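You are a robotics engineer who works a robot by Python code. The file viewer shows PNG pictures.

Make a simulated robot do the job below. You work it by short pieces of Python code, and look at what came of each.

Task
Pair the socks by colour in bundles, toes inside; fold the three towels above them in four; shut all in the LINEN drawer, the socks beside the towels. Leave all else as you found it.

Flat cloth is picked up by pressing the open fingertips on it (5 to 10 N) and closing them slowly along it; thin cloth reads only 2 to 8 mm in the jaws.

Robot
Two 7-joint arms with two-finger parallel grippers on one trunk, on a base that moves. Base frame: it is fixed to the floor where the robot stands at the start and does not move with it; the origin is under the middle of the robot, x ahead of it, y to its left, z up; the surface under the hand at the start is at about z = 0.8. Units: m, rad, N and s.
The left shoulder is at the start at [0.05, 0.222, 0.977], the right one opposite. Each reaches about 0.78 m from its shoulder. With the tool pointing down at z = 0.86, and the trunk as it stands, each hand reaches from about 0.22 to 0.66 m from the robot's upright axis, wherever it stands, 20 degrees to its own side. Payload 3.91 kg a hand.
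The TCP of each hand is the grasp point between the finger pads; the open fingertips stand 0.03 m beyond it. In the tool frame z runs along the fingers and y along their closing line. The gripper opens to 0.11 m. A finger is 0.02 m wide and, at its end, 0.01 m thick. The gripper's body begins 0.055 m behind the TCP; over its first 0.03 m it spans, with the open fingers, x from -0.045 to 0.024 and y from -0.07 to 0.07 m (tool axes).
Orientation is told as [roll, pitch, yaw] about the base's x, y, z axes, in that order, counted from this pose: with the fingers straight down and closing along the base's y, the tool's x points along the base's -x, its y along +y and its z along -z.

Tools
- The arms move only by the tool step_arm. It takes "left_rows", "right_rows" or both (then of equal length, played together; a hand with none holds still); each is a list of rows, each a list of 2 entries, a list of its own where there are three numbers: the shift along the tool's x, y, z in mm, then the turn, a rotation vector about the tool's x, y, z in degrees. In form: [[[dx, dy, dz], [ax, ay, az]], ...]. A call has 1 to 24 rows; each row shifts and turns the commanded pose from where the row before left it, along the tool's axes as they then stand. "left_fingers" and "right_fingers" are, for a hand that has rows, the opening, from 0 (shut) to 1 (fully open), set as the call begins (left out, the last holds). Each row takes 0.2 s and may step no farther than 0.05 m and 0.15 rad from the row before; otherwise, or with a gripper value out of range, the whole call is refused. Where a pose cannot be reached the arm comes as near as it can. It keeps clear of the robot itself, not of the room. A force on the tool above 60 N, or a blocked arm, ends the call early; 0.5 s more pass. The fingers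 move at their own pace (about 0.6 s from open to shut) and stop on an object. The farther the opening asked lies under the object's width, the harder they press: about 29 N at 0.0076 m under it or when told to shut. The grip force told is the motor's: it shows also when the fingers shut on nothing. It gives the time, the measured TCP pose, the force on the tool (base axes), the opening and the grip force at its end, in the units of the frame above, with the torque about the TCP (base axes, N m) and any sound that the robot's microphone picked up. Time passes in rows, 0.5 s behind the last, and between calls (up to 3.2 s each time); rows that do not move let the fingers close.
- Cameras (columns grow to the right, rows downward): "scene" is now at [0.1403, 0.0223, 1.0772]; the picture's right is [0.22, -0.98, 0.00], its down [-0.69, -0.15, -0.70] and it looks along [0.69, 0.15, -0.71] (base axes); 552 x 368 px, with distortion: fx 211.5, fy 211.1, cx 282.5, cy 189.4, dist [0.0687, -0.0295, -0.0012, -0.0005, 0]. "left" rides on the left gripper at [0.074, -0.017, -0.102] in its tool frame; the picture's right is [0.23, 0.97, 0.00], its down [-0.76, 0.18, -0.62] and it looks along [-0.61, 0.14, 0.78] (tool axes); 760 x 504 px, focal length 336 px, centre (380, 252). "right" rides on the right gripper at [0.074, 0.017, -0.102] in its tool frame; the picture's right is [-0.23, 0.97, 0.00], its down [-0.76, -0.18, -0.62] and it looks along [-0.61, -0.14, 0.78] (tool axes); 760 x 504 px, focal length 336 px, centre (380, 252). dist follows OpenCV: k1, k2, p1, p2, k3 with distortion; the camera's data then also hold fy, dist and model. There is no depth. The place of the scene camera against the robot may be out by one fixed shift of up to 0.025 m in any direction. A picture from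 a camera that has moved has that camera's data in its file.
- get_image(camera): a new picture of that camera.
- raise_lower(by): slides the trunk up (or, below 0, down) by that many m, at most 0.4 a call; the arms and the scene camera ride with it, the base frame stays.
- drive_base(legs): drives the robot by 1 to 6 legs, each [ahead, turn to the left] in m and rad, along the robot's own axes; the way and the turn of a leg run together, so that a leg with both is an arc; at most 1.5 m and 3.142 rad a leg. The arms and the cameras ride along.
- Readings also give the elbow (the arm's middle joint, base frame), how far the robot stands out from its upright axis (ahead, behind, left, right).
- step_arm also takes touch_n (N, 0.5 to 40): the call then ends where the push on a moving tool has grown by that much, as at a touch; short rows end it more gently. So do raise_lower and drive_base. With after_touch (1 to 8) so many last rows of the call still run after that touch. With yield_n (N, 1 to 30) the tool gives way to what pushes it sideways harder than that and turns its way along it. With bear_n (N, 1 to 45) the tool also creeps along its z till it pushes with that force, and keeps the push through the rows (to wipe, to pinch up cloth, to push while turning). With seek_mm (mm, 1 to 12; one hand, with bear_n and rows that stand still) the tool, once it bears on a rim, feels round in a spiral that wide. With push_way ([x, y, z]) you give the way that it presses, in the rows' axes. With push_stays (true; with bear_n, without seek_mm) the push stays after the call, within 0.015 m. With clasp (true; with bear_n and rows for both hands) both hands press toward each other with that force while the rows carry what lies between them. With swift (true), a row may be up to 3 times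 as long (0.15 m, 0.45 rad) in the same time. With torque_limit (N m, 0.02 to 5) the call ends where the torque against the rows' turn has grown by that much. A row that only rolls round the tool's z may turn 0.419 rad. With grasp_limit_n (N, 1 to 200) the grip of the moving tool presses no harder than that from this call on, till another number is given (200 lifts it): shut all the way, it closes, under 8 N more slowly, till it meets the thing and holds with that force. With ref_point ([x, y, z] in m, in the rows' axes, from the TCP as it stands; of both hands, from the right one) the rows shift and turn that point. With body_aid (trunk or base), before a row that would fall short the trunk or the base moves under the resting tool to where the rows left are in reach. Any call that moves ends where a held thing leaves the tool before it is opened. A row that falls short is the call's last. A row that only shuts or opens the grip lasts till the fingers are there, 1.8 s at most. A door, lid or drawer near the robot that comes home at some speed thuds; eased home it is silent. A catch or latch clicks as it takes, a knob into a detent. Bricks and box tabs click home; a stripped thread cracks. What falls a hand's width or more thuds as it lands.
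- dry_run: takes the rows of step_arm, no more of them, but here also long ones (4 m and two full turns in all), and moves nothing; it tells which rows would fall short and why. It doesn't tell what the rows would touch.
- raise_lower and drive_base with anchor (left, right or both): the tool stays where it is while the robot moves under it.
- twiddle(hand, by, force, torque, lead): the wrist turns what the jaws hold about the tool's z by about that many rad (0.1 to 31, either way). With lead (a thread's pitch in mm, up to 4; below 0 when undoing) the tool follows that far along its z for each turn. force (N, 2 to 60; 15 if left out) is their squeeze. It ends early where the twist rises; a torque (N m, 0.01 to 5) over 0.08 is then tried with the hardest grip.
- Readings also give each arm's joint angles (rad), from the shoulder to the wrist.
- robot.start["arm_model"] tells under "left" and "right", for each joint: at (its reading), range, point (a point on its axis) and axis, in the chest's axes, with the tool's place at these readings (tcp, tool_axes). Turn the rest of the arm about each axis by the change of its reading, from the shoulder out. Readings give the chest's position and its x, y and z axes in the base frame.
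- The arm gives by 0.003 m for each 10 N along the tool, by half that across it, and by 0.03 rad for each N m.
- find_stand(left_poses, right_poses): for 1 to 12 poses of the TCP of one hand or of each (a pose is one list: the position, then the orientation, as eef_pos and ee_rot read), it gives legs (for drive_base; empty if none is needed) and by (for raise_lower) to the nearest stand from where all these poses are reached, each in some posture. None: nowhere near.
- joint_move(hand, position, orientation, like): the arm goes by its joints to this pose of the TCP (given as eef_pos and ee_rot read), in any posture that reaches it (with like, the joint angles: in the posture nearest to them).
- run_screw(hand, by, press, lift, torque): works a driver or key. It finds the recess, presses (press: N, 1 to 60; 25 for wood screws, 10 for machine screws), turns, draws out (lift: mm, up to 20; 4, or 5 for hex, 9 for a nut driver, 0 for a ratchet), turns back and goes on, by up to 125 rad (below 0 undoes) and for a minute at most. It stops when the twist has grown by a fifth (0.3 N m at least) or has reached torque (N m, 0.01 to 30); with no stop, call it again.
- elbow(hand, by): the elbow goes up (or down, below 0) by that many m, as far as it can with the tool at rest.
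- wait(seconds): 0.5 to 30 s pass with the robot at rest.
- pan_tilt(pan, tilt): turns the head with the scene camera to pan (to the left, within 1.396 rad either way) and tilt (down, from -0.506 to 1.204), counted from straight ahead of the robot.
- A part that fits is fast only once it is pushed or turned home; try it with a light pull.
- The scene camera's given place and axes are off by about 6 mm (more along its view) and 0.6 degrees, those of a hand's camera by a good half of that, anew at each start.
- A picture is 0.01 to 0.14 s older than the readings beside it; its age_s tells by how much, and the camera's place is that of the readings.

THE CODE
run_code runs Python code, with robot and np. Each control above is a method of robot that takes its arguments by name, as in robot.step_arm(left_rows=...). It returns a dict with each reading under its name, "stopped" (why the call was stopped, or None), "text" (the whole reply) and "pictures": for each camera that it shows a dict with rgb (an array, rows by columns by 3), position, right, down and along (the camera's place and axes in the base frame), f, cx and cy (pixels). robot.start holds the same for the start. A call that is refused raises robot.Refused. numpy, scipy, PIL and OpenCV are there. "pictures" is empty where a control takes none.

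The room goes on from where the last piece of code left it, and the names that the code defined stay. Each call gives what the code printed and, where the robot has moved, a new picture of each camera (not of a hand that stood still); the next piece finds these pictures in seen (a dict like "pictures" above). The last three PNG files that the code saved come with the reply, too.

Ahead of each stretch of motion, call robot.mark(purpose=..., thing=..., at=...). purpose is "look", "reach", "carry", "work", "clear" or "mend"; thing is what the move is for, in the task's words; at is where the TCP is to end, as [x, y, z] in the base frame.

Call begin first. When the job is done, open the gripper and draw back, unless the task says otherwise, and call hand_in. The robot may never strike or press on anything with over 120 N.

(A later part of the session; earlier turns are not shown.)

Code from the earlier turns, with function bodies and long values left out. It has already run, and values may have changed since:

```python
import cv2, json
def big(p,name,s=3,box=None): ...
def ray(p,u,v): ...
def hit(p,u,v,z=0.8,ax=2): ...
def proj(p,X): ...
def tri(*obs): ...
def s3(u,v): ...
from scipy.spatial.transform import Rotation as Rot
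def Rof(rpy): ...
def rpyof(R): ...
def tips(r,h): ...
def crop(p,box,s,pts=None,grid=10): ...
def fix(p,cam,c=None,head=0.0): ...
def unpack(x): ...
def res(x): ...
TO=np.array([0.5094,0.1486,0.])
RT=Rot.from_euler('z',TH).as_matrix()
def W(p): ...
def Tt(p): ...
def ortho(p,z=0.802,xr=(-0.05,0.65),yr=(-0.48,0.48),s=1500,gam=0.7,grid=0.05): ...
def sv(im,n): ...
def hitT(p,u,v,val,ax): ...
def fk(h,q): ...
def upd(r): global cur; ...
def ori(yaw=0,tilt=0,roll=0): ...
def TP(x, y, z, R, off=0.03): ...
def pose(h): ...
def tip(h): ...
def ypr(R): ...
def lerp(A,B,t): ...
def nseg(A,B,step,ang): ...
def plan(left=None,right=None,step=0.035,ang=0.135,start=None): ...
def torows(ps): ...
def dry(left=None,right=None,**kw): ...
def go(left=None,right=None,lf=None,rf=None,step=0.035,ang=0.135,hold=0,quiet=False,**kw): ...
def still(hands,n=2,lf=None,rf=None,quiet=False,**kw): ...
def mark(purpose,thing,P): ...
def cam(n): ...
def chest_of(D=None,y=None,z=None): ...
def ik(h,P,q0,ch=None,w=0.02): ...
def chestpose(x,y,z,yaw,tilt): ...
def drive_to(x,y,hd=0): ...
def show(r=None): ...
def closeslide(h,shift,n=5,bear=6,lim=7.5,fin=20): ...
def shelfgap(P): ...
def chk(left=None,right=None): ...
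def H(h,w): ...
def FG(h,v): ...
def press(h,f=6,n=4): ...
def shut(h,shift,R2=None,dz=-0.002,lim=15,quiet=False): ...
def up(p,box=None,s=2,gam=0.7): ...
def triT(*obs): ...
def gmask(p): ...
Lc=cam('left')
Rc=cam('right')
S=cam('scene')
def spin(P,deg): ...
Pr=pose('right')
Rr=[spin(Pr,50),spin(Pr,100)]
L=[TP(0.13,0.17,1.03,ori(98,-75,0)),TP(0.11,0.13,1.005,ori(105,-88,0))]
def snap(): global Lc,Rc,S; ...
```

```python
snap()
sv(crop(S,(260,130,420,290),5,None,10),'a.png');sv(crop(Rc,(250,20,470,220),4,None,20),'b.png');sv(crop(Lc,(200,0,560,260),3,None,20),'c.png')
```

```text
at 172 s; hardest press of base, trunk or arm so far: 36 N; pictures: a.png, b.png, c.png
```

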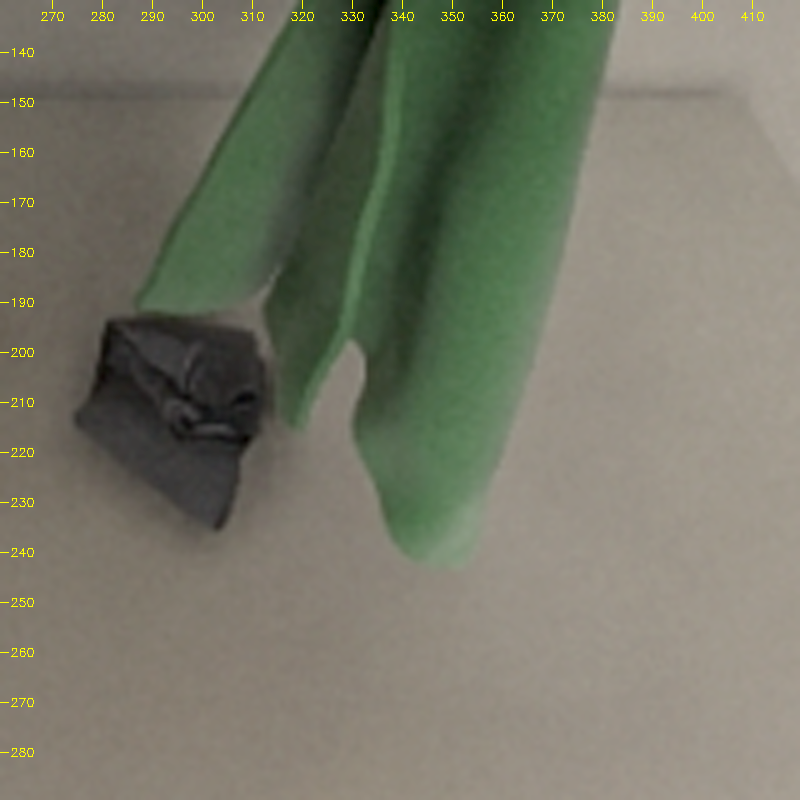

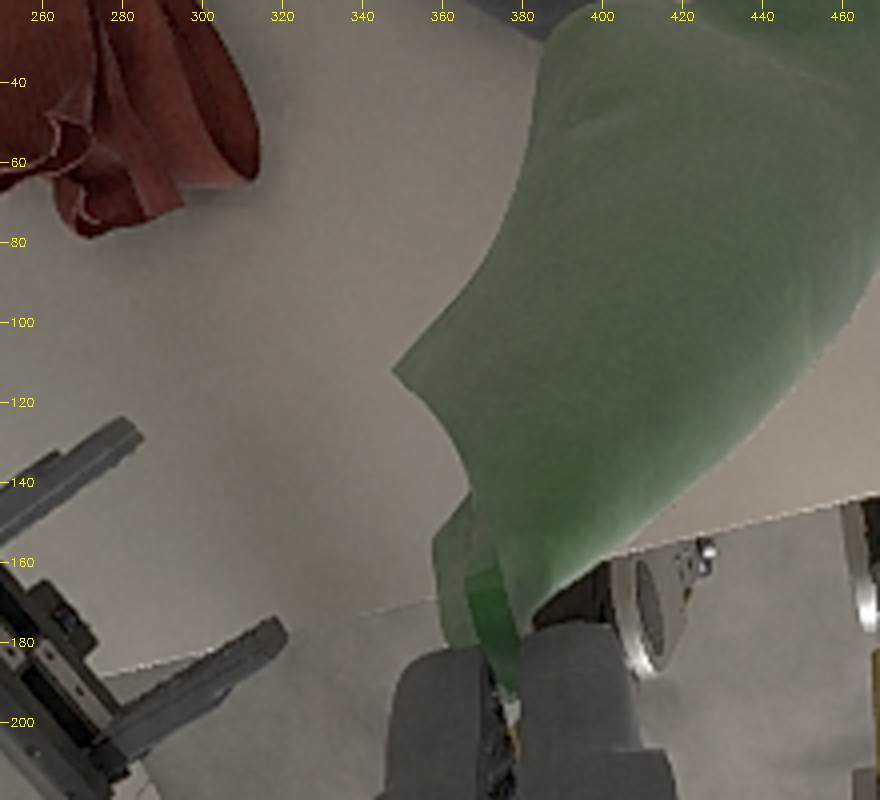

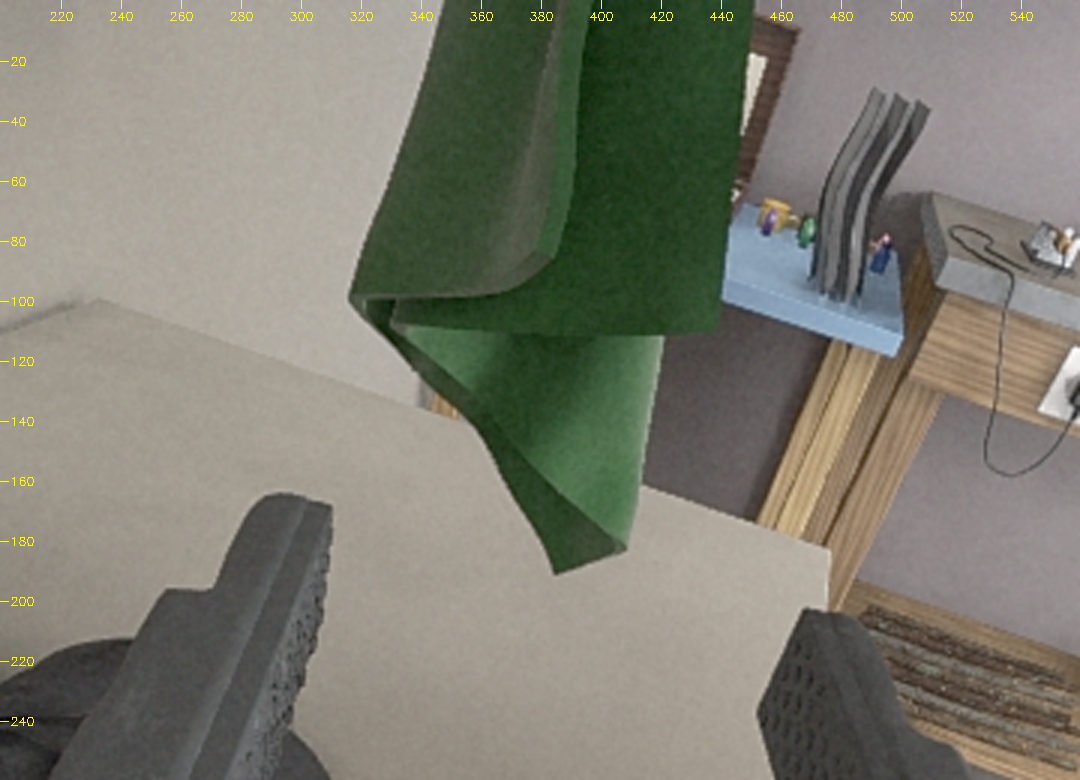

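```python
upd(robot.wait(seconds=8))
for i in range(8):
    p=cam('scene');m=gmask(p);ys,xs=np.nonzero(m[150:300]);k=xs.argmin();print(xs.min(),ys[k]+150,round(xs.mean(),1),ys.max()+150)
snap()
sv(crop(S,(260,130,420,290),5,None,10),'a.png');sv(crop(Rc,(250,20,470,220),4,None,20),'b.png');sv(crop(Lc,(200,0,560,260),3,None,20),'c.png')
```

```text
140 224 337.6 247
139 229 337.8 246
140 224 337.7 247
139 228 337.5 247
140 224 337.7 247
139 229 337.8 247
139 228 337.7 246
140 224 337.6 247
at 181 s; hardest press of base, trunk or arm so far: 36 N; pictures: scene, a.png, b.png, c.png
```

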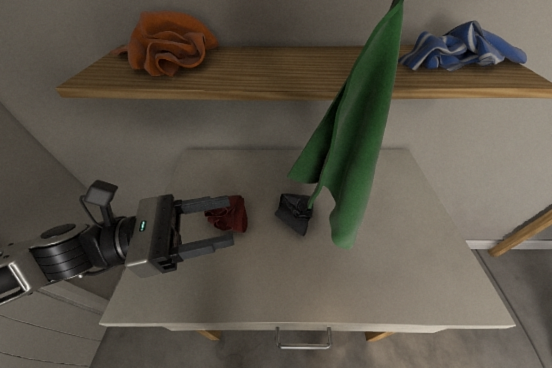

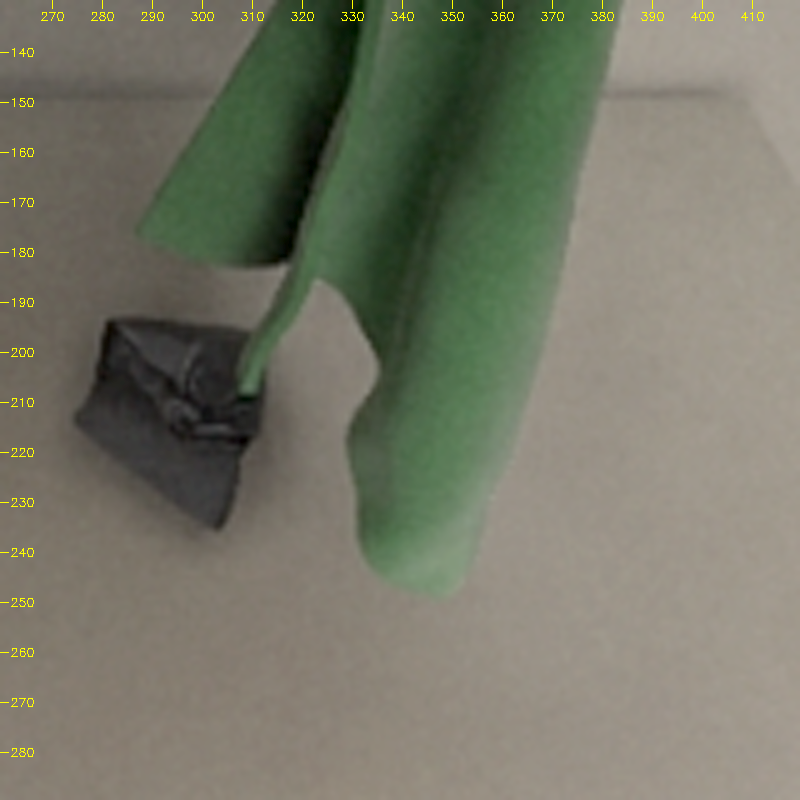

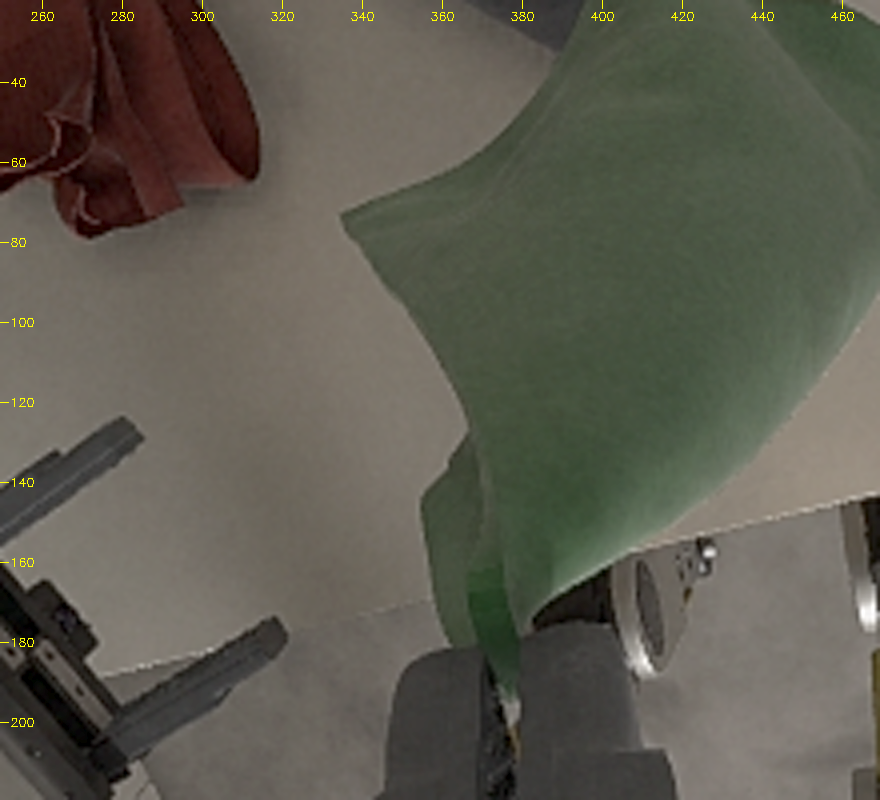

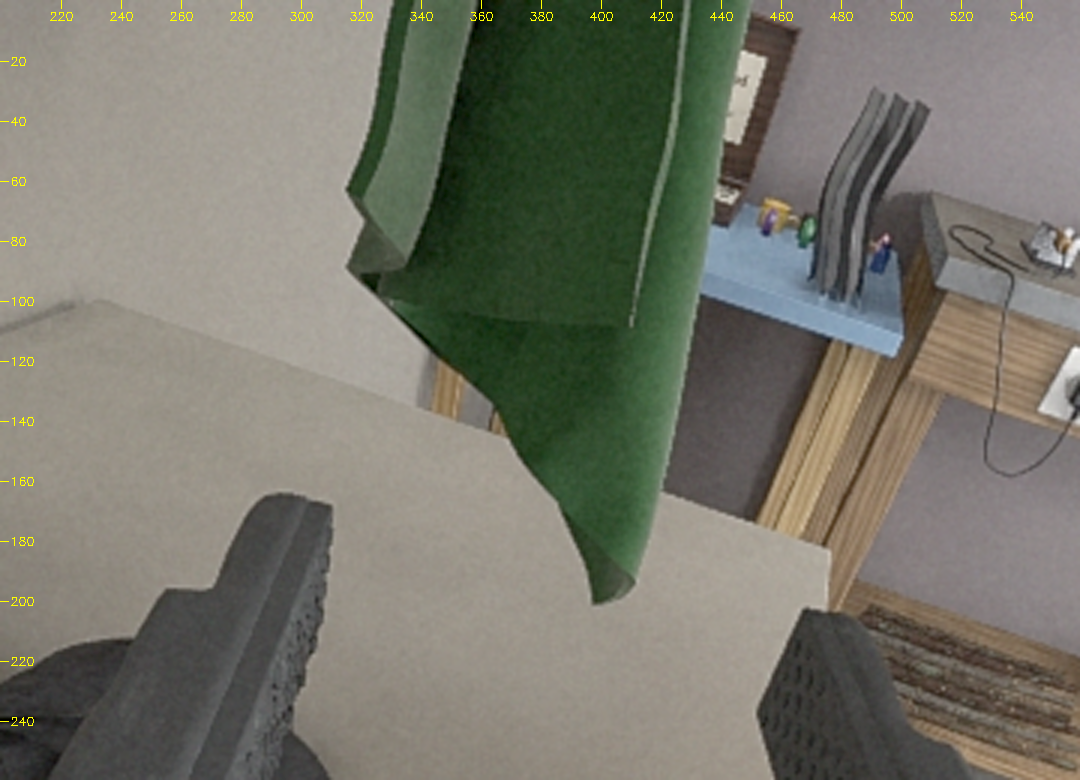

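```python
print('B',triT((S,287,176),(Lc,315.5,63),(Rc,335,73)))
print('D',triT((S,309,207),(Lc,410,108)))
print('flap',triT((S,312,182),(Lc,333,88)))
print('C',triT((S,346,248),(Lc,400,200)))
```

```text
B (array([0.1859, 0.0385, 1.0281]), [array([-0.8, -0.6]), array([-0.2,  0.5]), array([1.8, 0.3])])
D (array([0.1267, 0.0009, 1.0113]), [array([-0. ,  0.9]), array([-1.1, -1.7])])
flap (array([ 0.1907, -0.0103,  1.004 ]), [array([0. , 0.7]), array([-1. , -1.5])])
C (array([ 0.1176, -0.0856,  0.8857]), [array([ 0. , -0.2]), array([0.2, 0.3])])
at 181 s; hardest press of base, trunk or arm so far: 36 N; pictures: none, as the robot has not moved
```

```python
Rt=ori(97,-85,0)
L=[TP(0.178,0.075,1.038,Rt),TP(0.187,0.009,1.033,Rt)]
chk(L)
mark('reach','green towel (second corner)',L[-1])
go(L,lf=0.42,step=[0.03,0.018])
sv(cam('left')['rgb'],'a.png')
still(['left'],6,lf=0,grasp_limit_n=20)
```

```text
shelf gap {'left': np.float64(0.081)} DRY every row is in reach
rows 8
t 182.8 stopped: None
  left tip [0.1872 0.0085 1.0331] ypr [ 95.4 -84.8  -1.6] F [1.0, 4.4, -0.2] w 0.0462 g 0.1 q [0.72, 0.72, -1.08, 1.84, 2.29, -0.52, 1.78] elb [-0.02  0.45  1.06]
  right tip [ 0.15   -0.0504  1.2699] ypr [174.3  -3.2 -10.8] F [0.6, 1.1, 0.1] w 0.0026 g 17.2 q [2.55, 0.58, -1.96, 1.71, -0.73, 1.49, 1.12] elb [-0.03 -0.33  1.44]
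t 185.7 stopped: None
  left tip [0.1868 0.0087 1.0328] ypr [ 95.7 -84.8  -1.3] F [1.1, 4.3, -0.2] w 0.0 g 8.8 q [0.72, 0.72, -1.08, 1.84, 2.29, -0.52, 1.78] elb [-0.02  0.45  1.06]
  right tip [ 0.15   -0.0505  1.2699] ypr [174.3  -3.2 -10.9] F [0.5, 0.9, 0.2] w 0.0026 g 16.8 q [2.55, 0.58, -1.96, 1.71, -0.73, 1.49, 1.12] elb [-0.03 -0.33  1.44]
at 186 s; hardest press of base, trunk or arm so far: 36 N; pictures: scene, left, a.png
```

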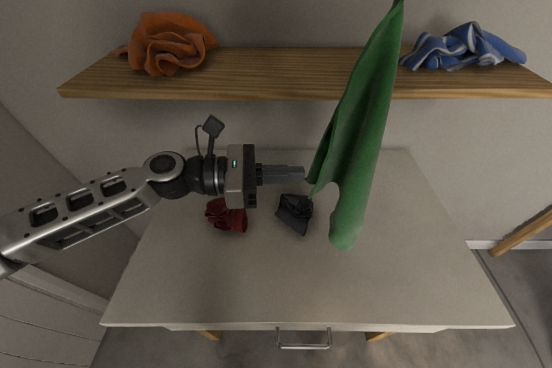

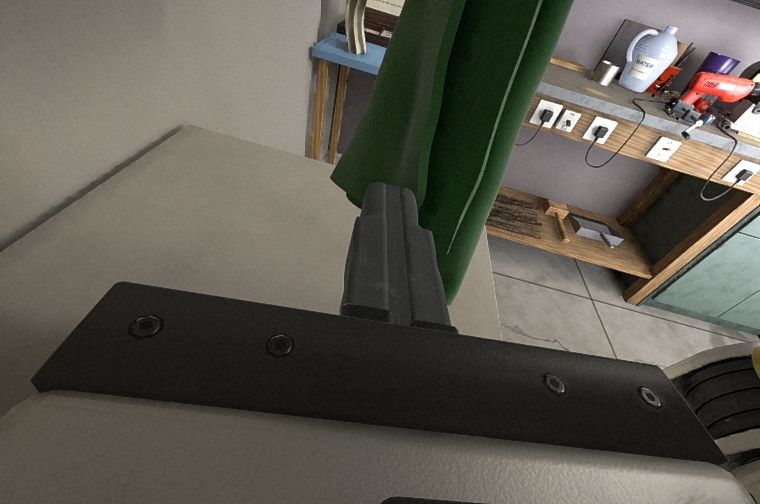

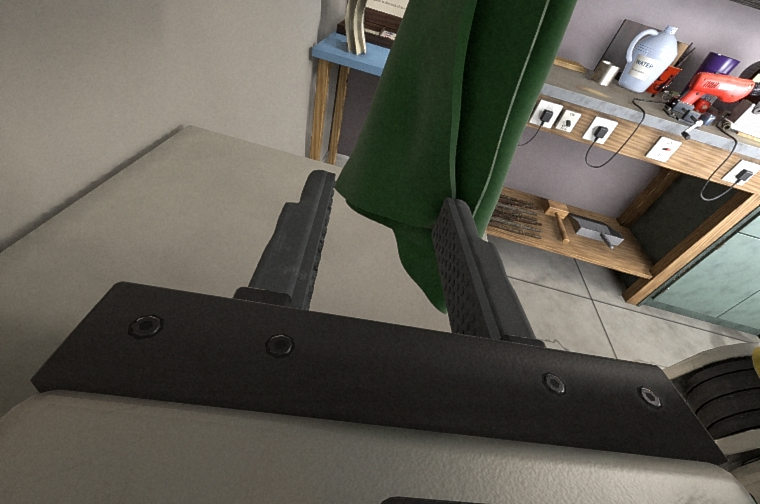

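```python
ims=[];ims2=[]
for i in range(10):
    p=cam('scene');ims.append(crop(p,(270,130,380,260),2.8,None,None));q=cam('left');ims2.append(crop(q,(300,60,520,260),1.4,None,None))
sv(np.vstack([np.hstack(ims[:5]),np.hstack(ims[5:])]),'a.png');sv(np.vstack([np.hstack(ims2[:5]),np.hstack(ims2[5:])]),'b.png')
```

```text
at 187 s; hardest press of base, trunk or arm so far: 36 N; pictures: a.png, b.png
```

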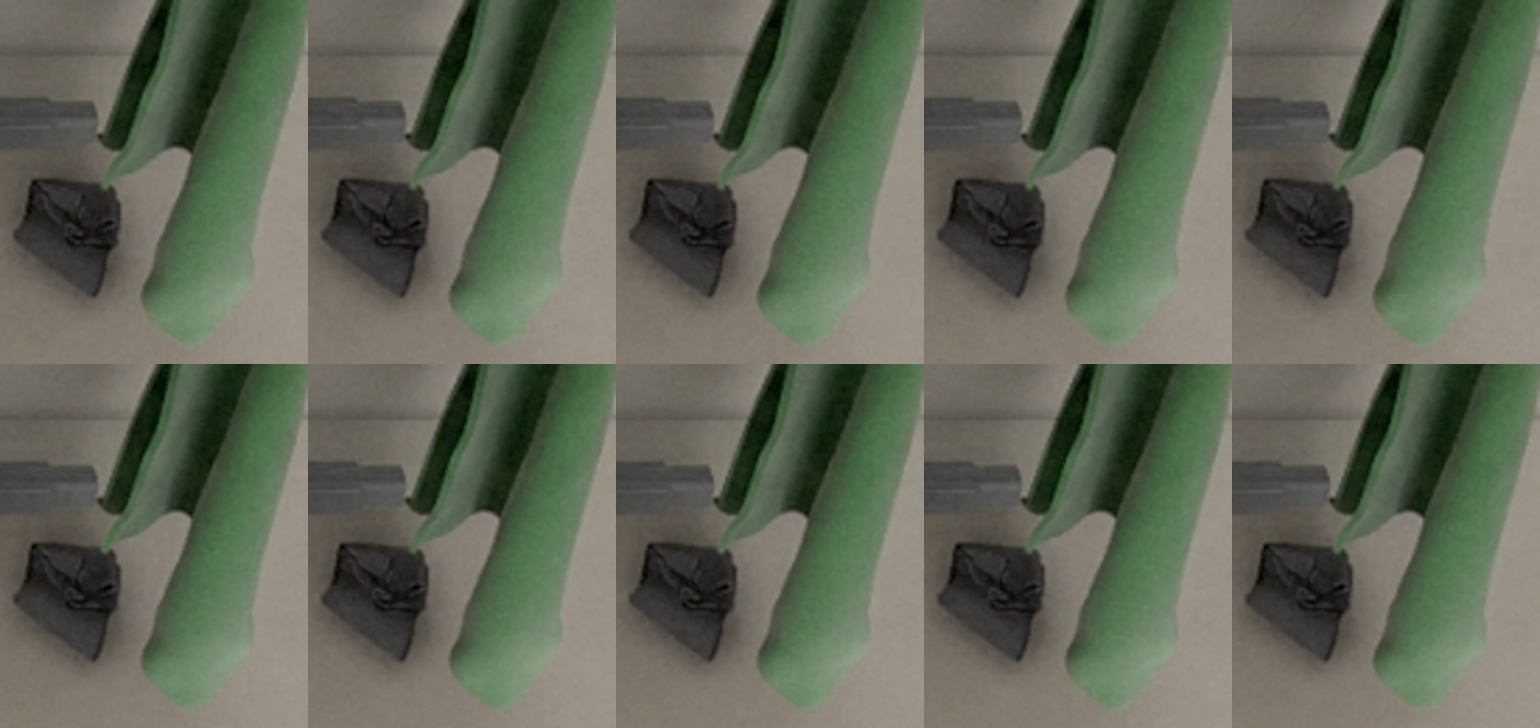

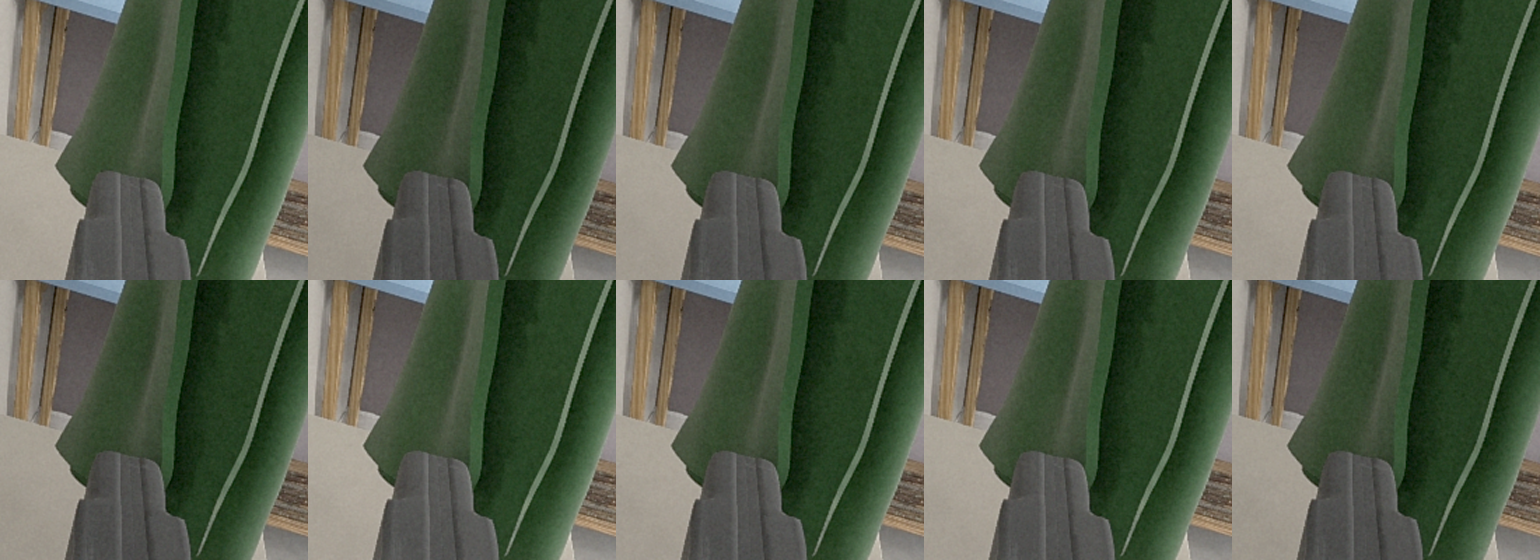

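```python
P=TP(0.172,0.035,1.03,ori(103,-85,0))
mark('mend','green towel (second corner)',P)
go([P],lf=0.6,step=0.015,hold=3,grasp_limit_n=200)
ims=[];ims2=[]
for i in range(10):
    p=cam('scene');ims.append(crop(p,(270,130,380,260),2.8,None,None));q=cam('left');ims2.append(crop(q,(300,60,520,260),1.4,None,None));cam('right');cam('right')
sv(np.vstack([np.hstack(ims[:5]),np.hstack(ims[5:])]),'a.png')
snap()
sv(crop(S,(270,130,380,260),7,None,10),'b.png');sv(crop(Lc,(280,60,540,280),4,None,20),'c.png')
```

```text
rows 6
t 188.0 stopped: None
  left tip [0.1723 0.035  1.03  ] ypr [106.7 -85.1   3.5] F [1.4, 2.9, 0.0] w 0.0659 g 0.0 q [0.62, 0.84, -1.05, 1.98, 2.28, -0.39, 1.78] elb [-0.05  0.48  1.06]
  right tip [ 0.15   -0.0505  1.2699] ypr [174.3  -3.2 -10.9] F [0.6, 1.3, 0.3] w 0.0026 g 17.3 q [2.55, 0.58, -1.96, 1.71, -0.73, 1.49, 1.12] elb [-0.03 -0.33  1.44]
at 194 s; hardest press of base, trunk or arm so far: 36 N; pictures: scene, left, a.png, b.png, c.png
```

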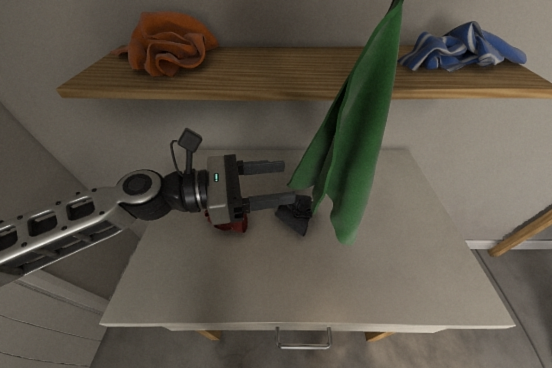

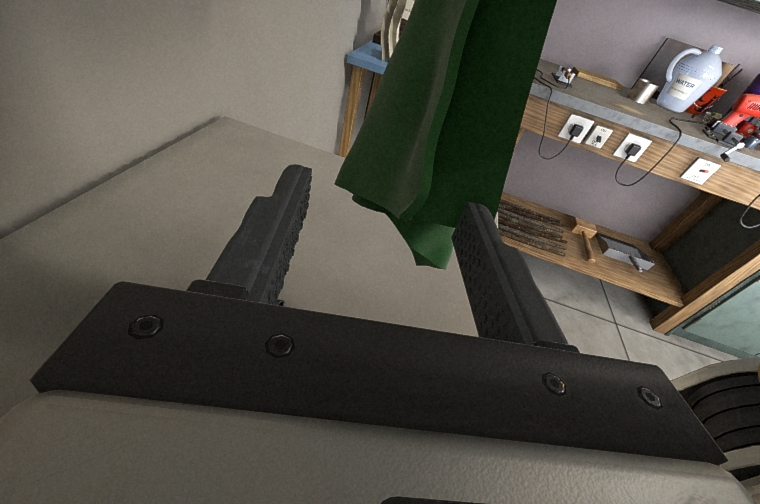

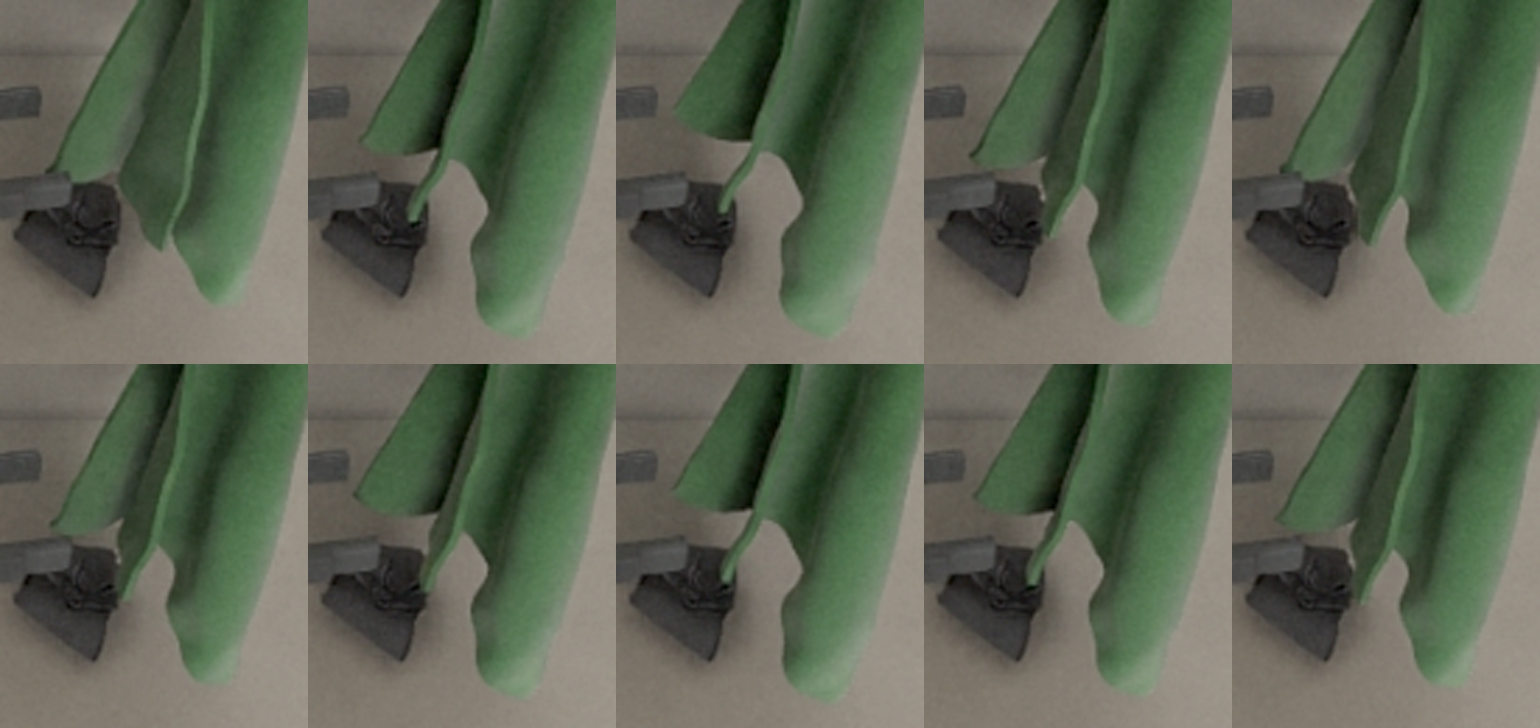

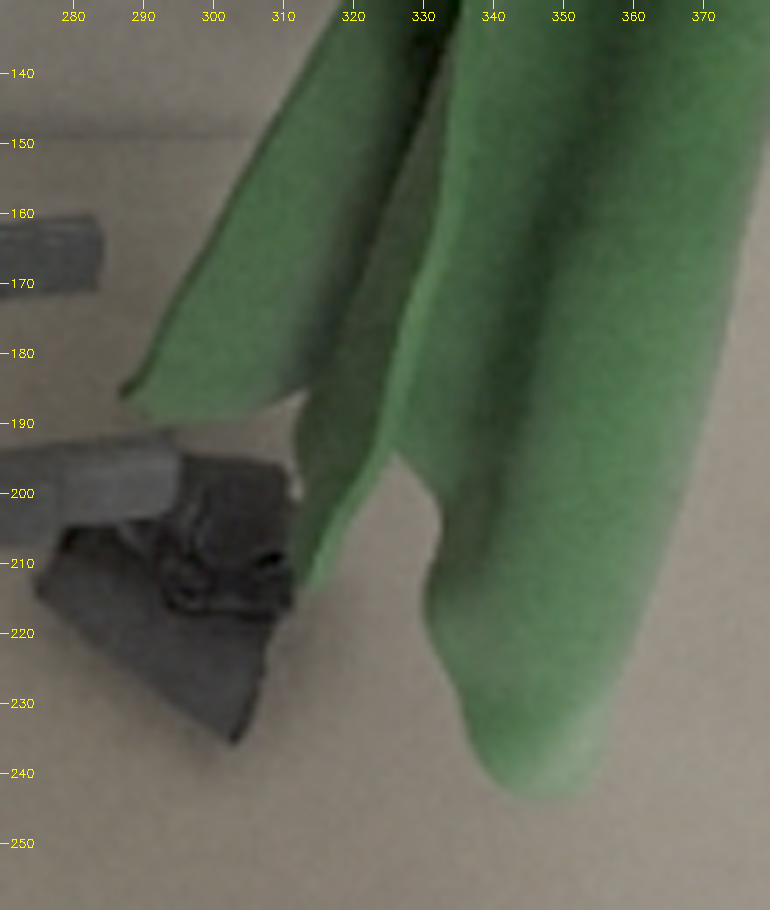

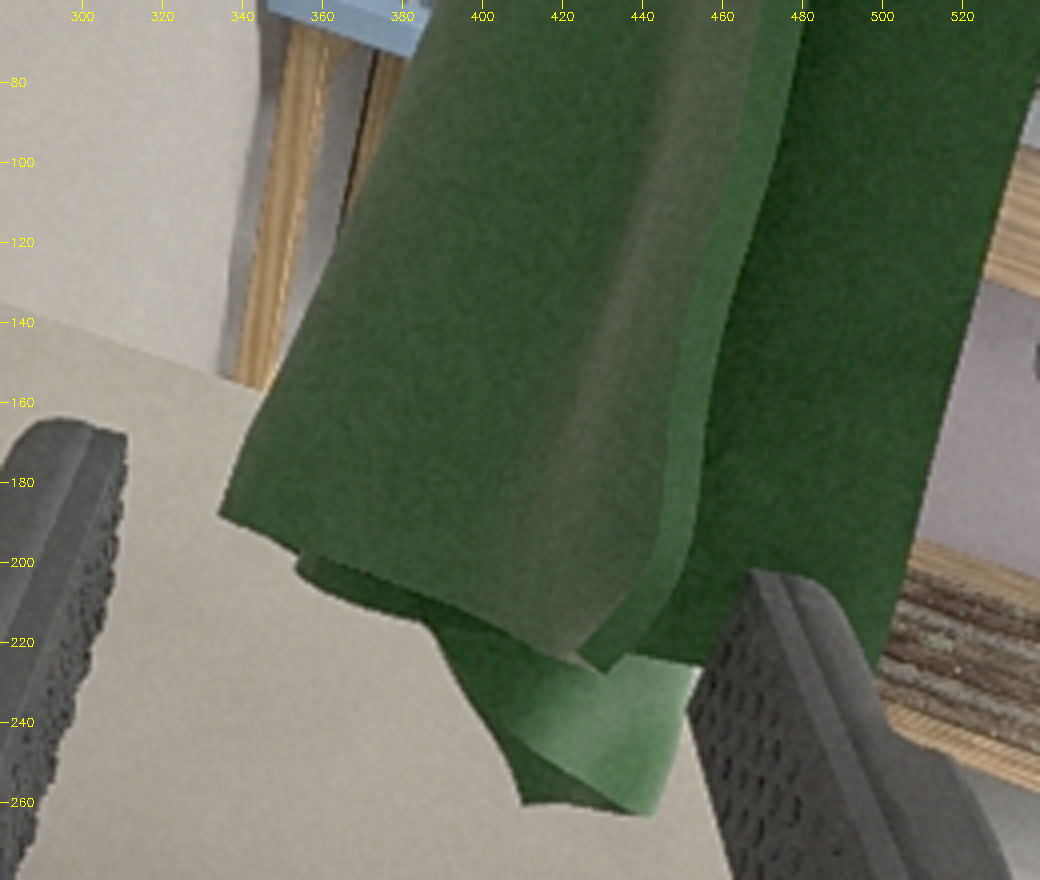

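```python
P=TP(0.171,0.008,1.029,ori(99,-85,0))
mark('mend','green towel (second corner)',P)
go([P],lf=0.64,step=0.012,quiet=True)
sv(cam('left')['rgb'],'a.png')
still(['left'],5,lf=0)
```

```text
t 197.4 stopped: None
  left tip [0.1711 0.0079 1.0287] ypr [ 98.2 -85.2  -0.7] F [-0.1, 4.0, 0.4] w 0.003 g 29.4 q [0.67, 0.75, -1.09, 1.92, 2.26, -0.44, 1.8] elb [-0.03  0.46  1.05]
  right tip [ 0.15   -0.0505  1.2699] ypr [174.3  -3.2 -10.9] F [0.6, 1.3, 0.2] w 0.0026 g 17.1 q [2.55, 0.58, -1.96, 1.71, -0.73, 1.49, 1.12] elb [-0.03 -0.33  1.44]
at 198 s; hardest press of base, trunk or arm so far: 36 N; pictures: scene, left, a.png
```

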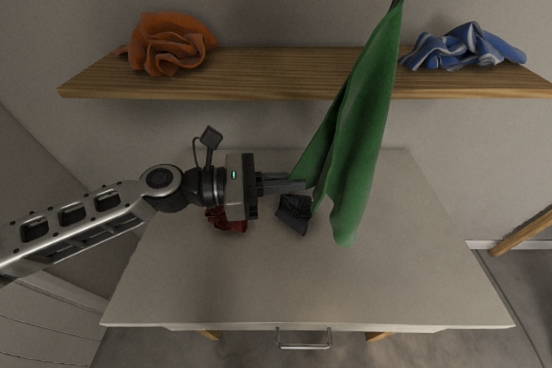

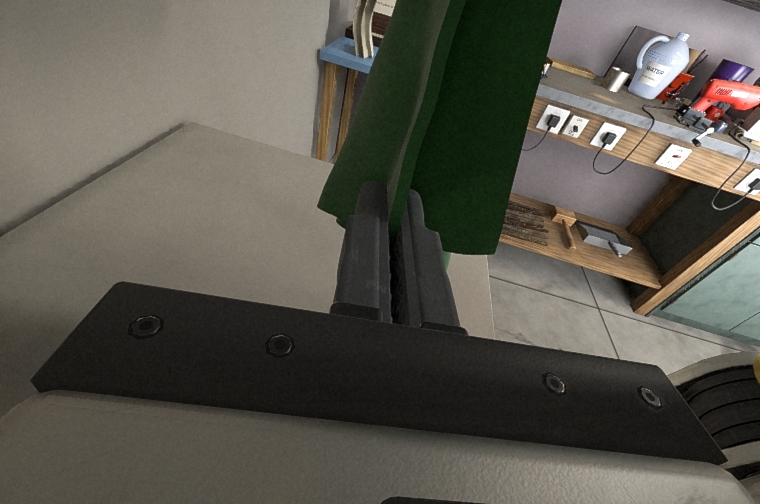

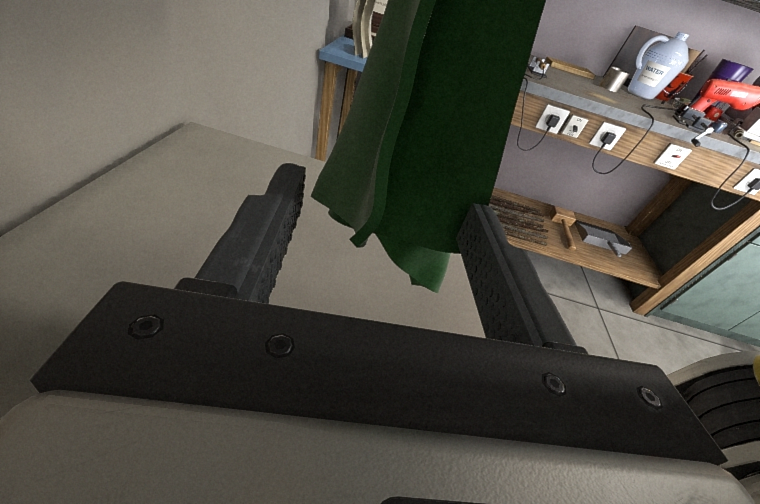

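```python
RL=ori(88,-22,0);RR=ori(-88,-28,0)
L=[TP(0.14,0.19,1.06,ori(93,-55,0)),TP(0.09,0.360,1.115,RL)];Rr=[TP(0.13,0.02,1.21,ori(-135,-14,-5)),TP(0.09,0.118,1.115,RR)]
chk(L,Rr)
mark('carry','green towel',L[-1])
go(L,Rr,step=0.022,ang=0.11,hold=2)
snap();big(S,'a.png',2.5)
```

```text
shelf gap {'left': np.float64(0.098), 'right': np.float64(0.162)} DRY every row is in reach
rows 20
t 202.8 stopped: None
  left tip [0.0908 0.3603 1.1158] ypr [ 88.1 -22.1  -0.1] F [0.9, 2.5, -0.3] w 0.003 g 29.2 q [1.28, 1.53, -0.94, 2.04, 2.06, -1.68, 2.13] elb [-0.15  0.56  1.23]
  right tip [0.0898 0.1183 1.1149] ypr [-88.3 -27.9  -0.2] F [1.2, 0.4, 0.5] w 0.0026 g 17.1 q [2.02, 0.38, -1.73, 2.02, -1.17, 0.92, -0.02] elb [ 0.08 -0.27  1.35]
at 203 s; hardest press of base, trunk or arm so far: 36 N; pictures: scene, right, left, a.png
```

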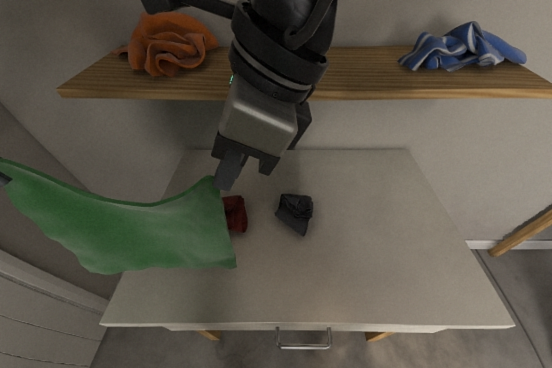

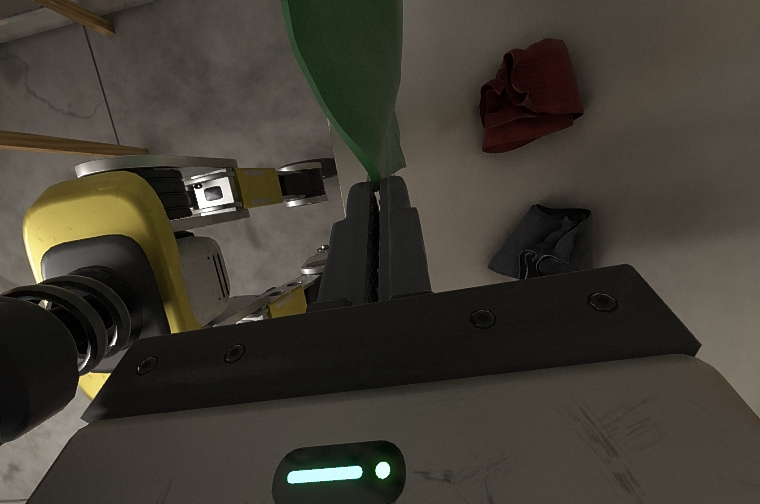

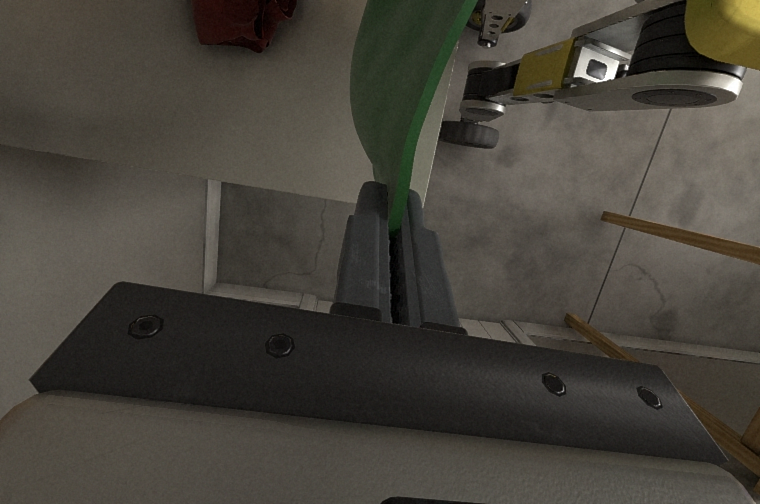

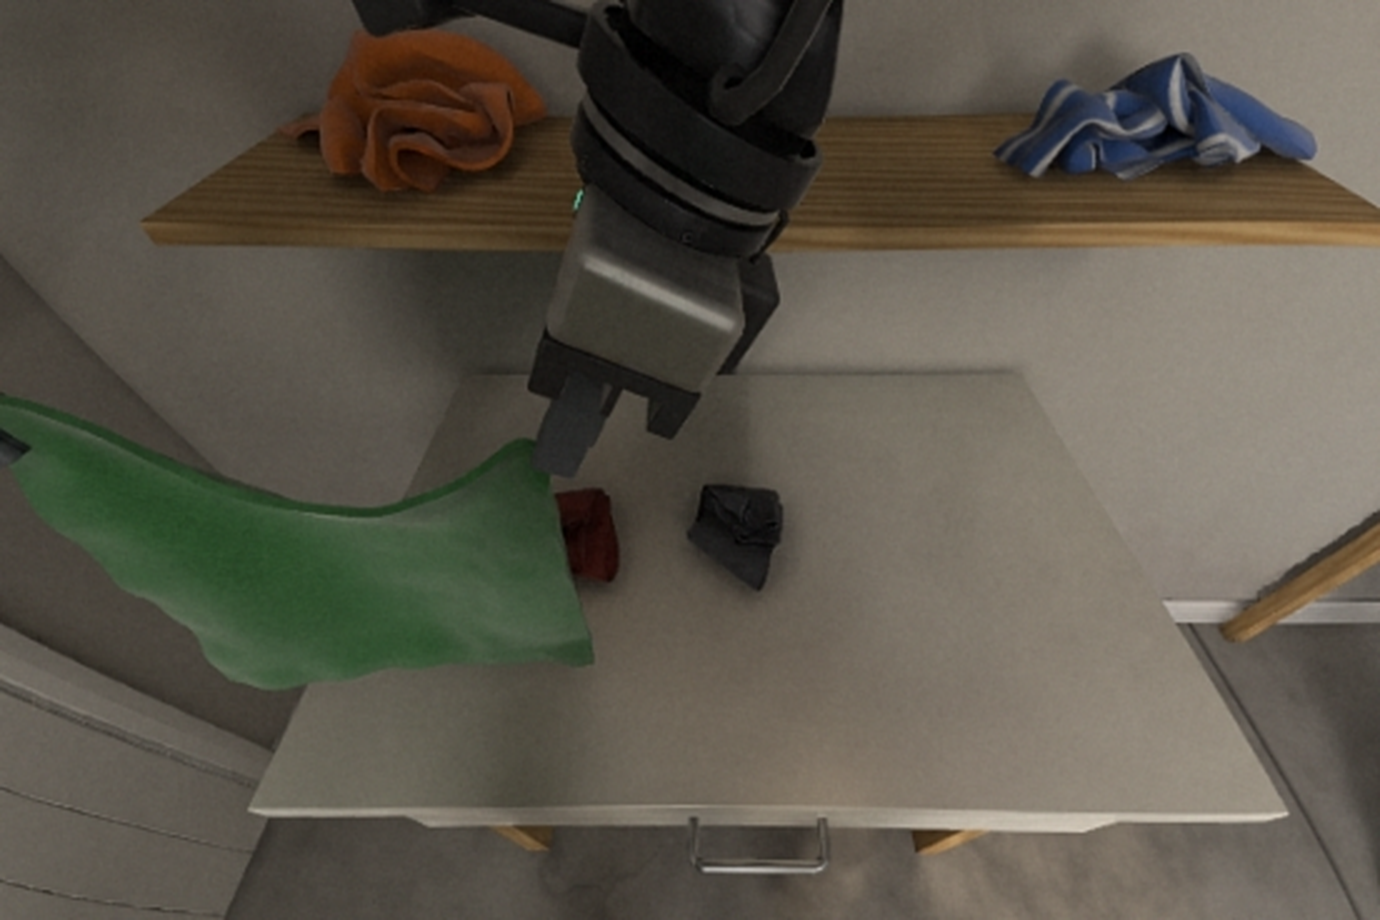

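```python
snap()
def front(p,x=0.09,yr=(-0.1,0.45),zr=(0.78,1.2),s=2000,grid=0.05):
    zs=np.arange(zr[1],zr[0],-1/s);ys=np.arange(yr[1],yr[0],-1/s);Y,Z=np.meshgrid(ys,zs)
    Pw=np.stack([np.full_like(Y,x),Y,Z],-1).reshape(-1,3)@RT.T+TO
    D=Pw-np.array(p['position']);cz=D@p['along'];a=D@p['right']/cz;b=D@p['down']/cz;bad=(cz<0.02)|(a*a+b*b>3)
    if 'dist' in p:
        k1,k2,p1,p2,k3=p['dist'];r2=a*a+b*b;k=1+k1*r2+k2*r2*r2
        a,b=a*k+2*p1*a*b+p2*(r2+2*a*a),b*k+p1*(r2+2*b*b)+2*p2*a*b
    u=p['cx']+p['f']*a;v=p['cy']+p.get('fy',p['f'])*b;u[bad]=-10
    im=cv2.remap(p['rgb'],u.reshape(Y.shape).astype(np.float32),v.reshape(Y.shape).astype(np.float32),cv2.INTER_CUBIC)
    im=np.clip(255*(im/255.)**.7,0,255).astype(np.uint8).copy()
    for gz in np.arange(np.ceil(zr[0]/grid)*grid,zr[1],grid):
        r_=int((zr[1]-gz)*s);cv2.line(im,(0,r_),(im.shape[1],r_),(200,200,0),1);cv2.putText(im,'%.2f'%gz,(2,r_-3),0,0.45,(0,255,255),1)
    for gy in np.arange(np.ceil(yr[0]/grid)*grid,yr[1],grid):
        c_=int((yr[1]-gy)*s);cv2.line(im,(c_,0),(c_,im.shape[0]),(200,200,0),1);cv2.putText(im,'%.2f'%gy,(c_+2,14),0,0.45,(0,255,255),1)
    return im
sv(front(S,0.09,(0.0,0.45),(0.76,1.18),1600),'a.png')
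```

```text
at 206 s; hardest press of base, trunk or arm so far: 36 N; pictures: a.png
```

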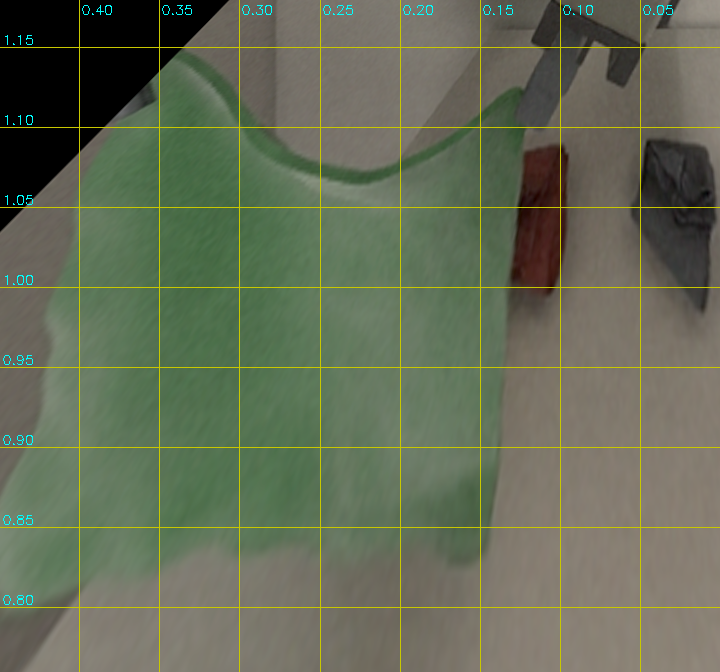

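```python
yl,yr_=0.347,0.090
def two(x,z,RL_=None,RR_=None,dl=0.018):
    return TP(x,yl,z-dl,RL if RL_ is None else RL_),TP(x,yr_,z,RR if RR_ is None else RR_)
w=[two(0.035,1.105),two(0.035,1.10),two(0.045,1.078),two(0.075,1.045),two(0.185,0.94)]
chk([a for a,b in w],[b for a,b in w])
mark('work','green towel (lay flat)',w[-1][0])
go([w[0][0]],[w[0][1]],step=0.008,hold=5,quiet=True)
go([a for a,b in w[1:]],[b for a,b in w[1:]],step=[0.01,0.012,0.018,0.02])
snap();sv(ortho(S,z=0.803,xr=(-0.05,0.3),yr=(0.0,0.45),s=2200),'a.png')
```

```text
shelf gap {'left': np.float64(0.074), 'right': np.float64(0.067)} DRY every row is in reach
rows 15
t 212.9 stopped: None
  left tip [0.184  0.348  0.9213] ypr [ 87.9 -21.7   0.1] F [-0.8, 1.8, 0.7] w 0.003 g 29.6 q [1.07, 1.21, -1.28, 1.69, 1.74, -1.27, 1.91] elb [-0.08  0.54  1.18]
  right tip [0.1838 0.0903 0.9396] ypr [-88.1 -28.4  -0.1] F [0.6, 0.9, 0.6] w 0.0026 g 17.0 q [1.65, 0.37, -1.98, 1.72, -1.35, 0.71, -0.39] elb [ 0.11 -0.27  1.24]
at 213 s; hardest press of base, trunk or arm so far: 36 N; pictures: scene, right, left, a.png
```

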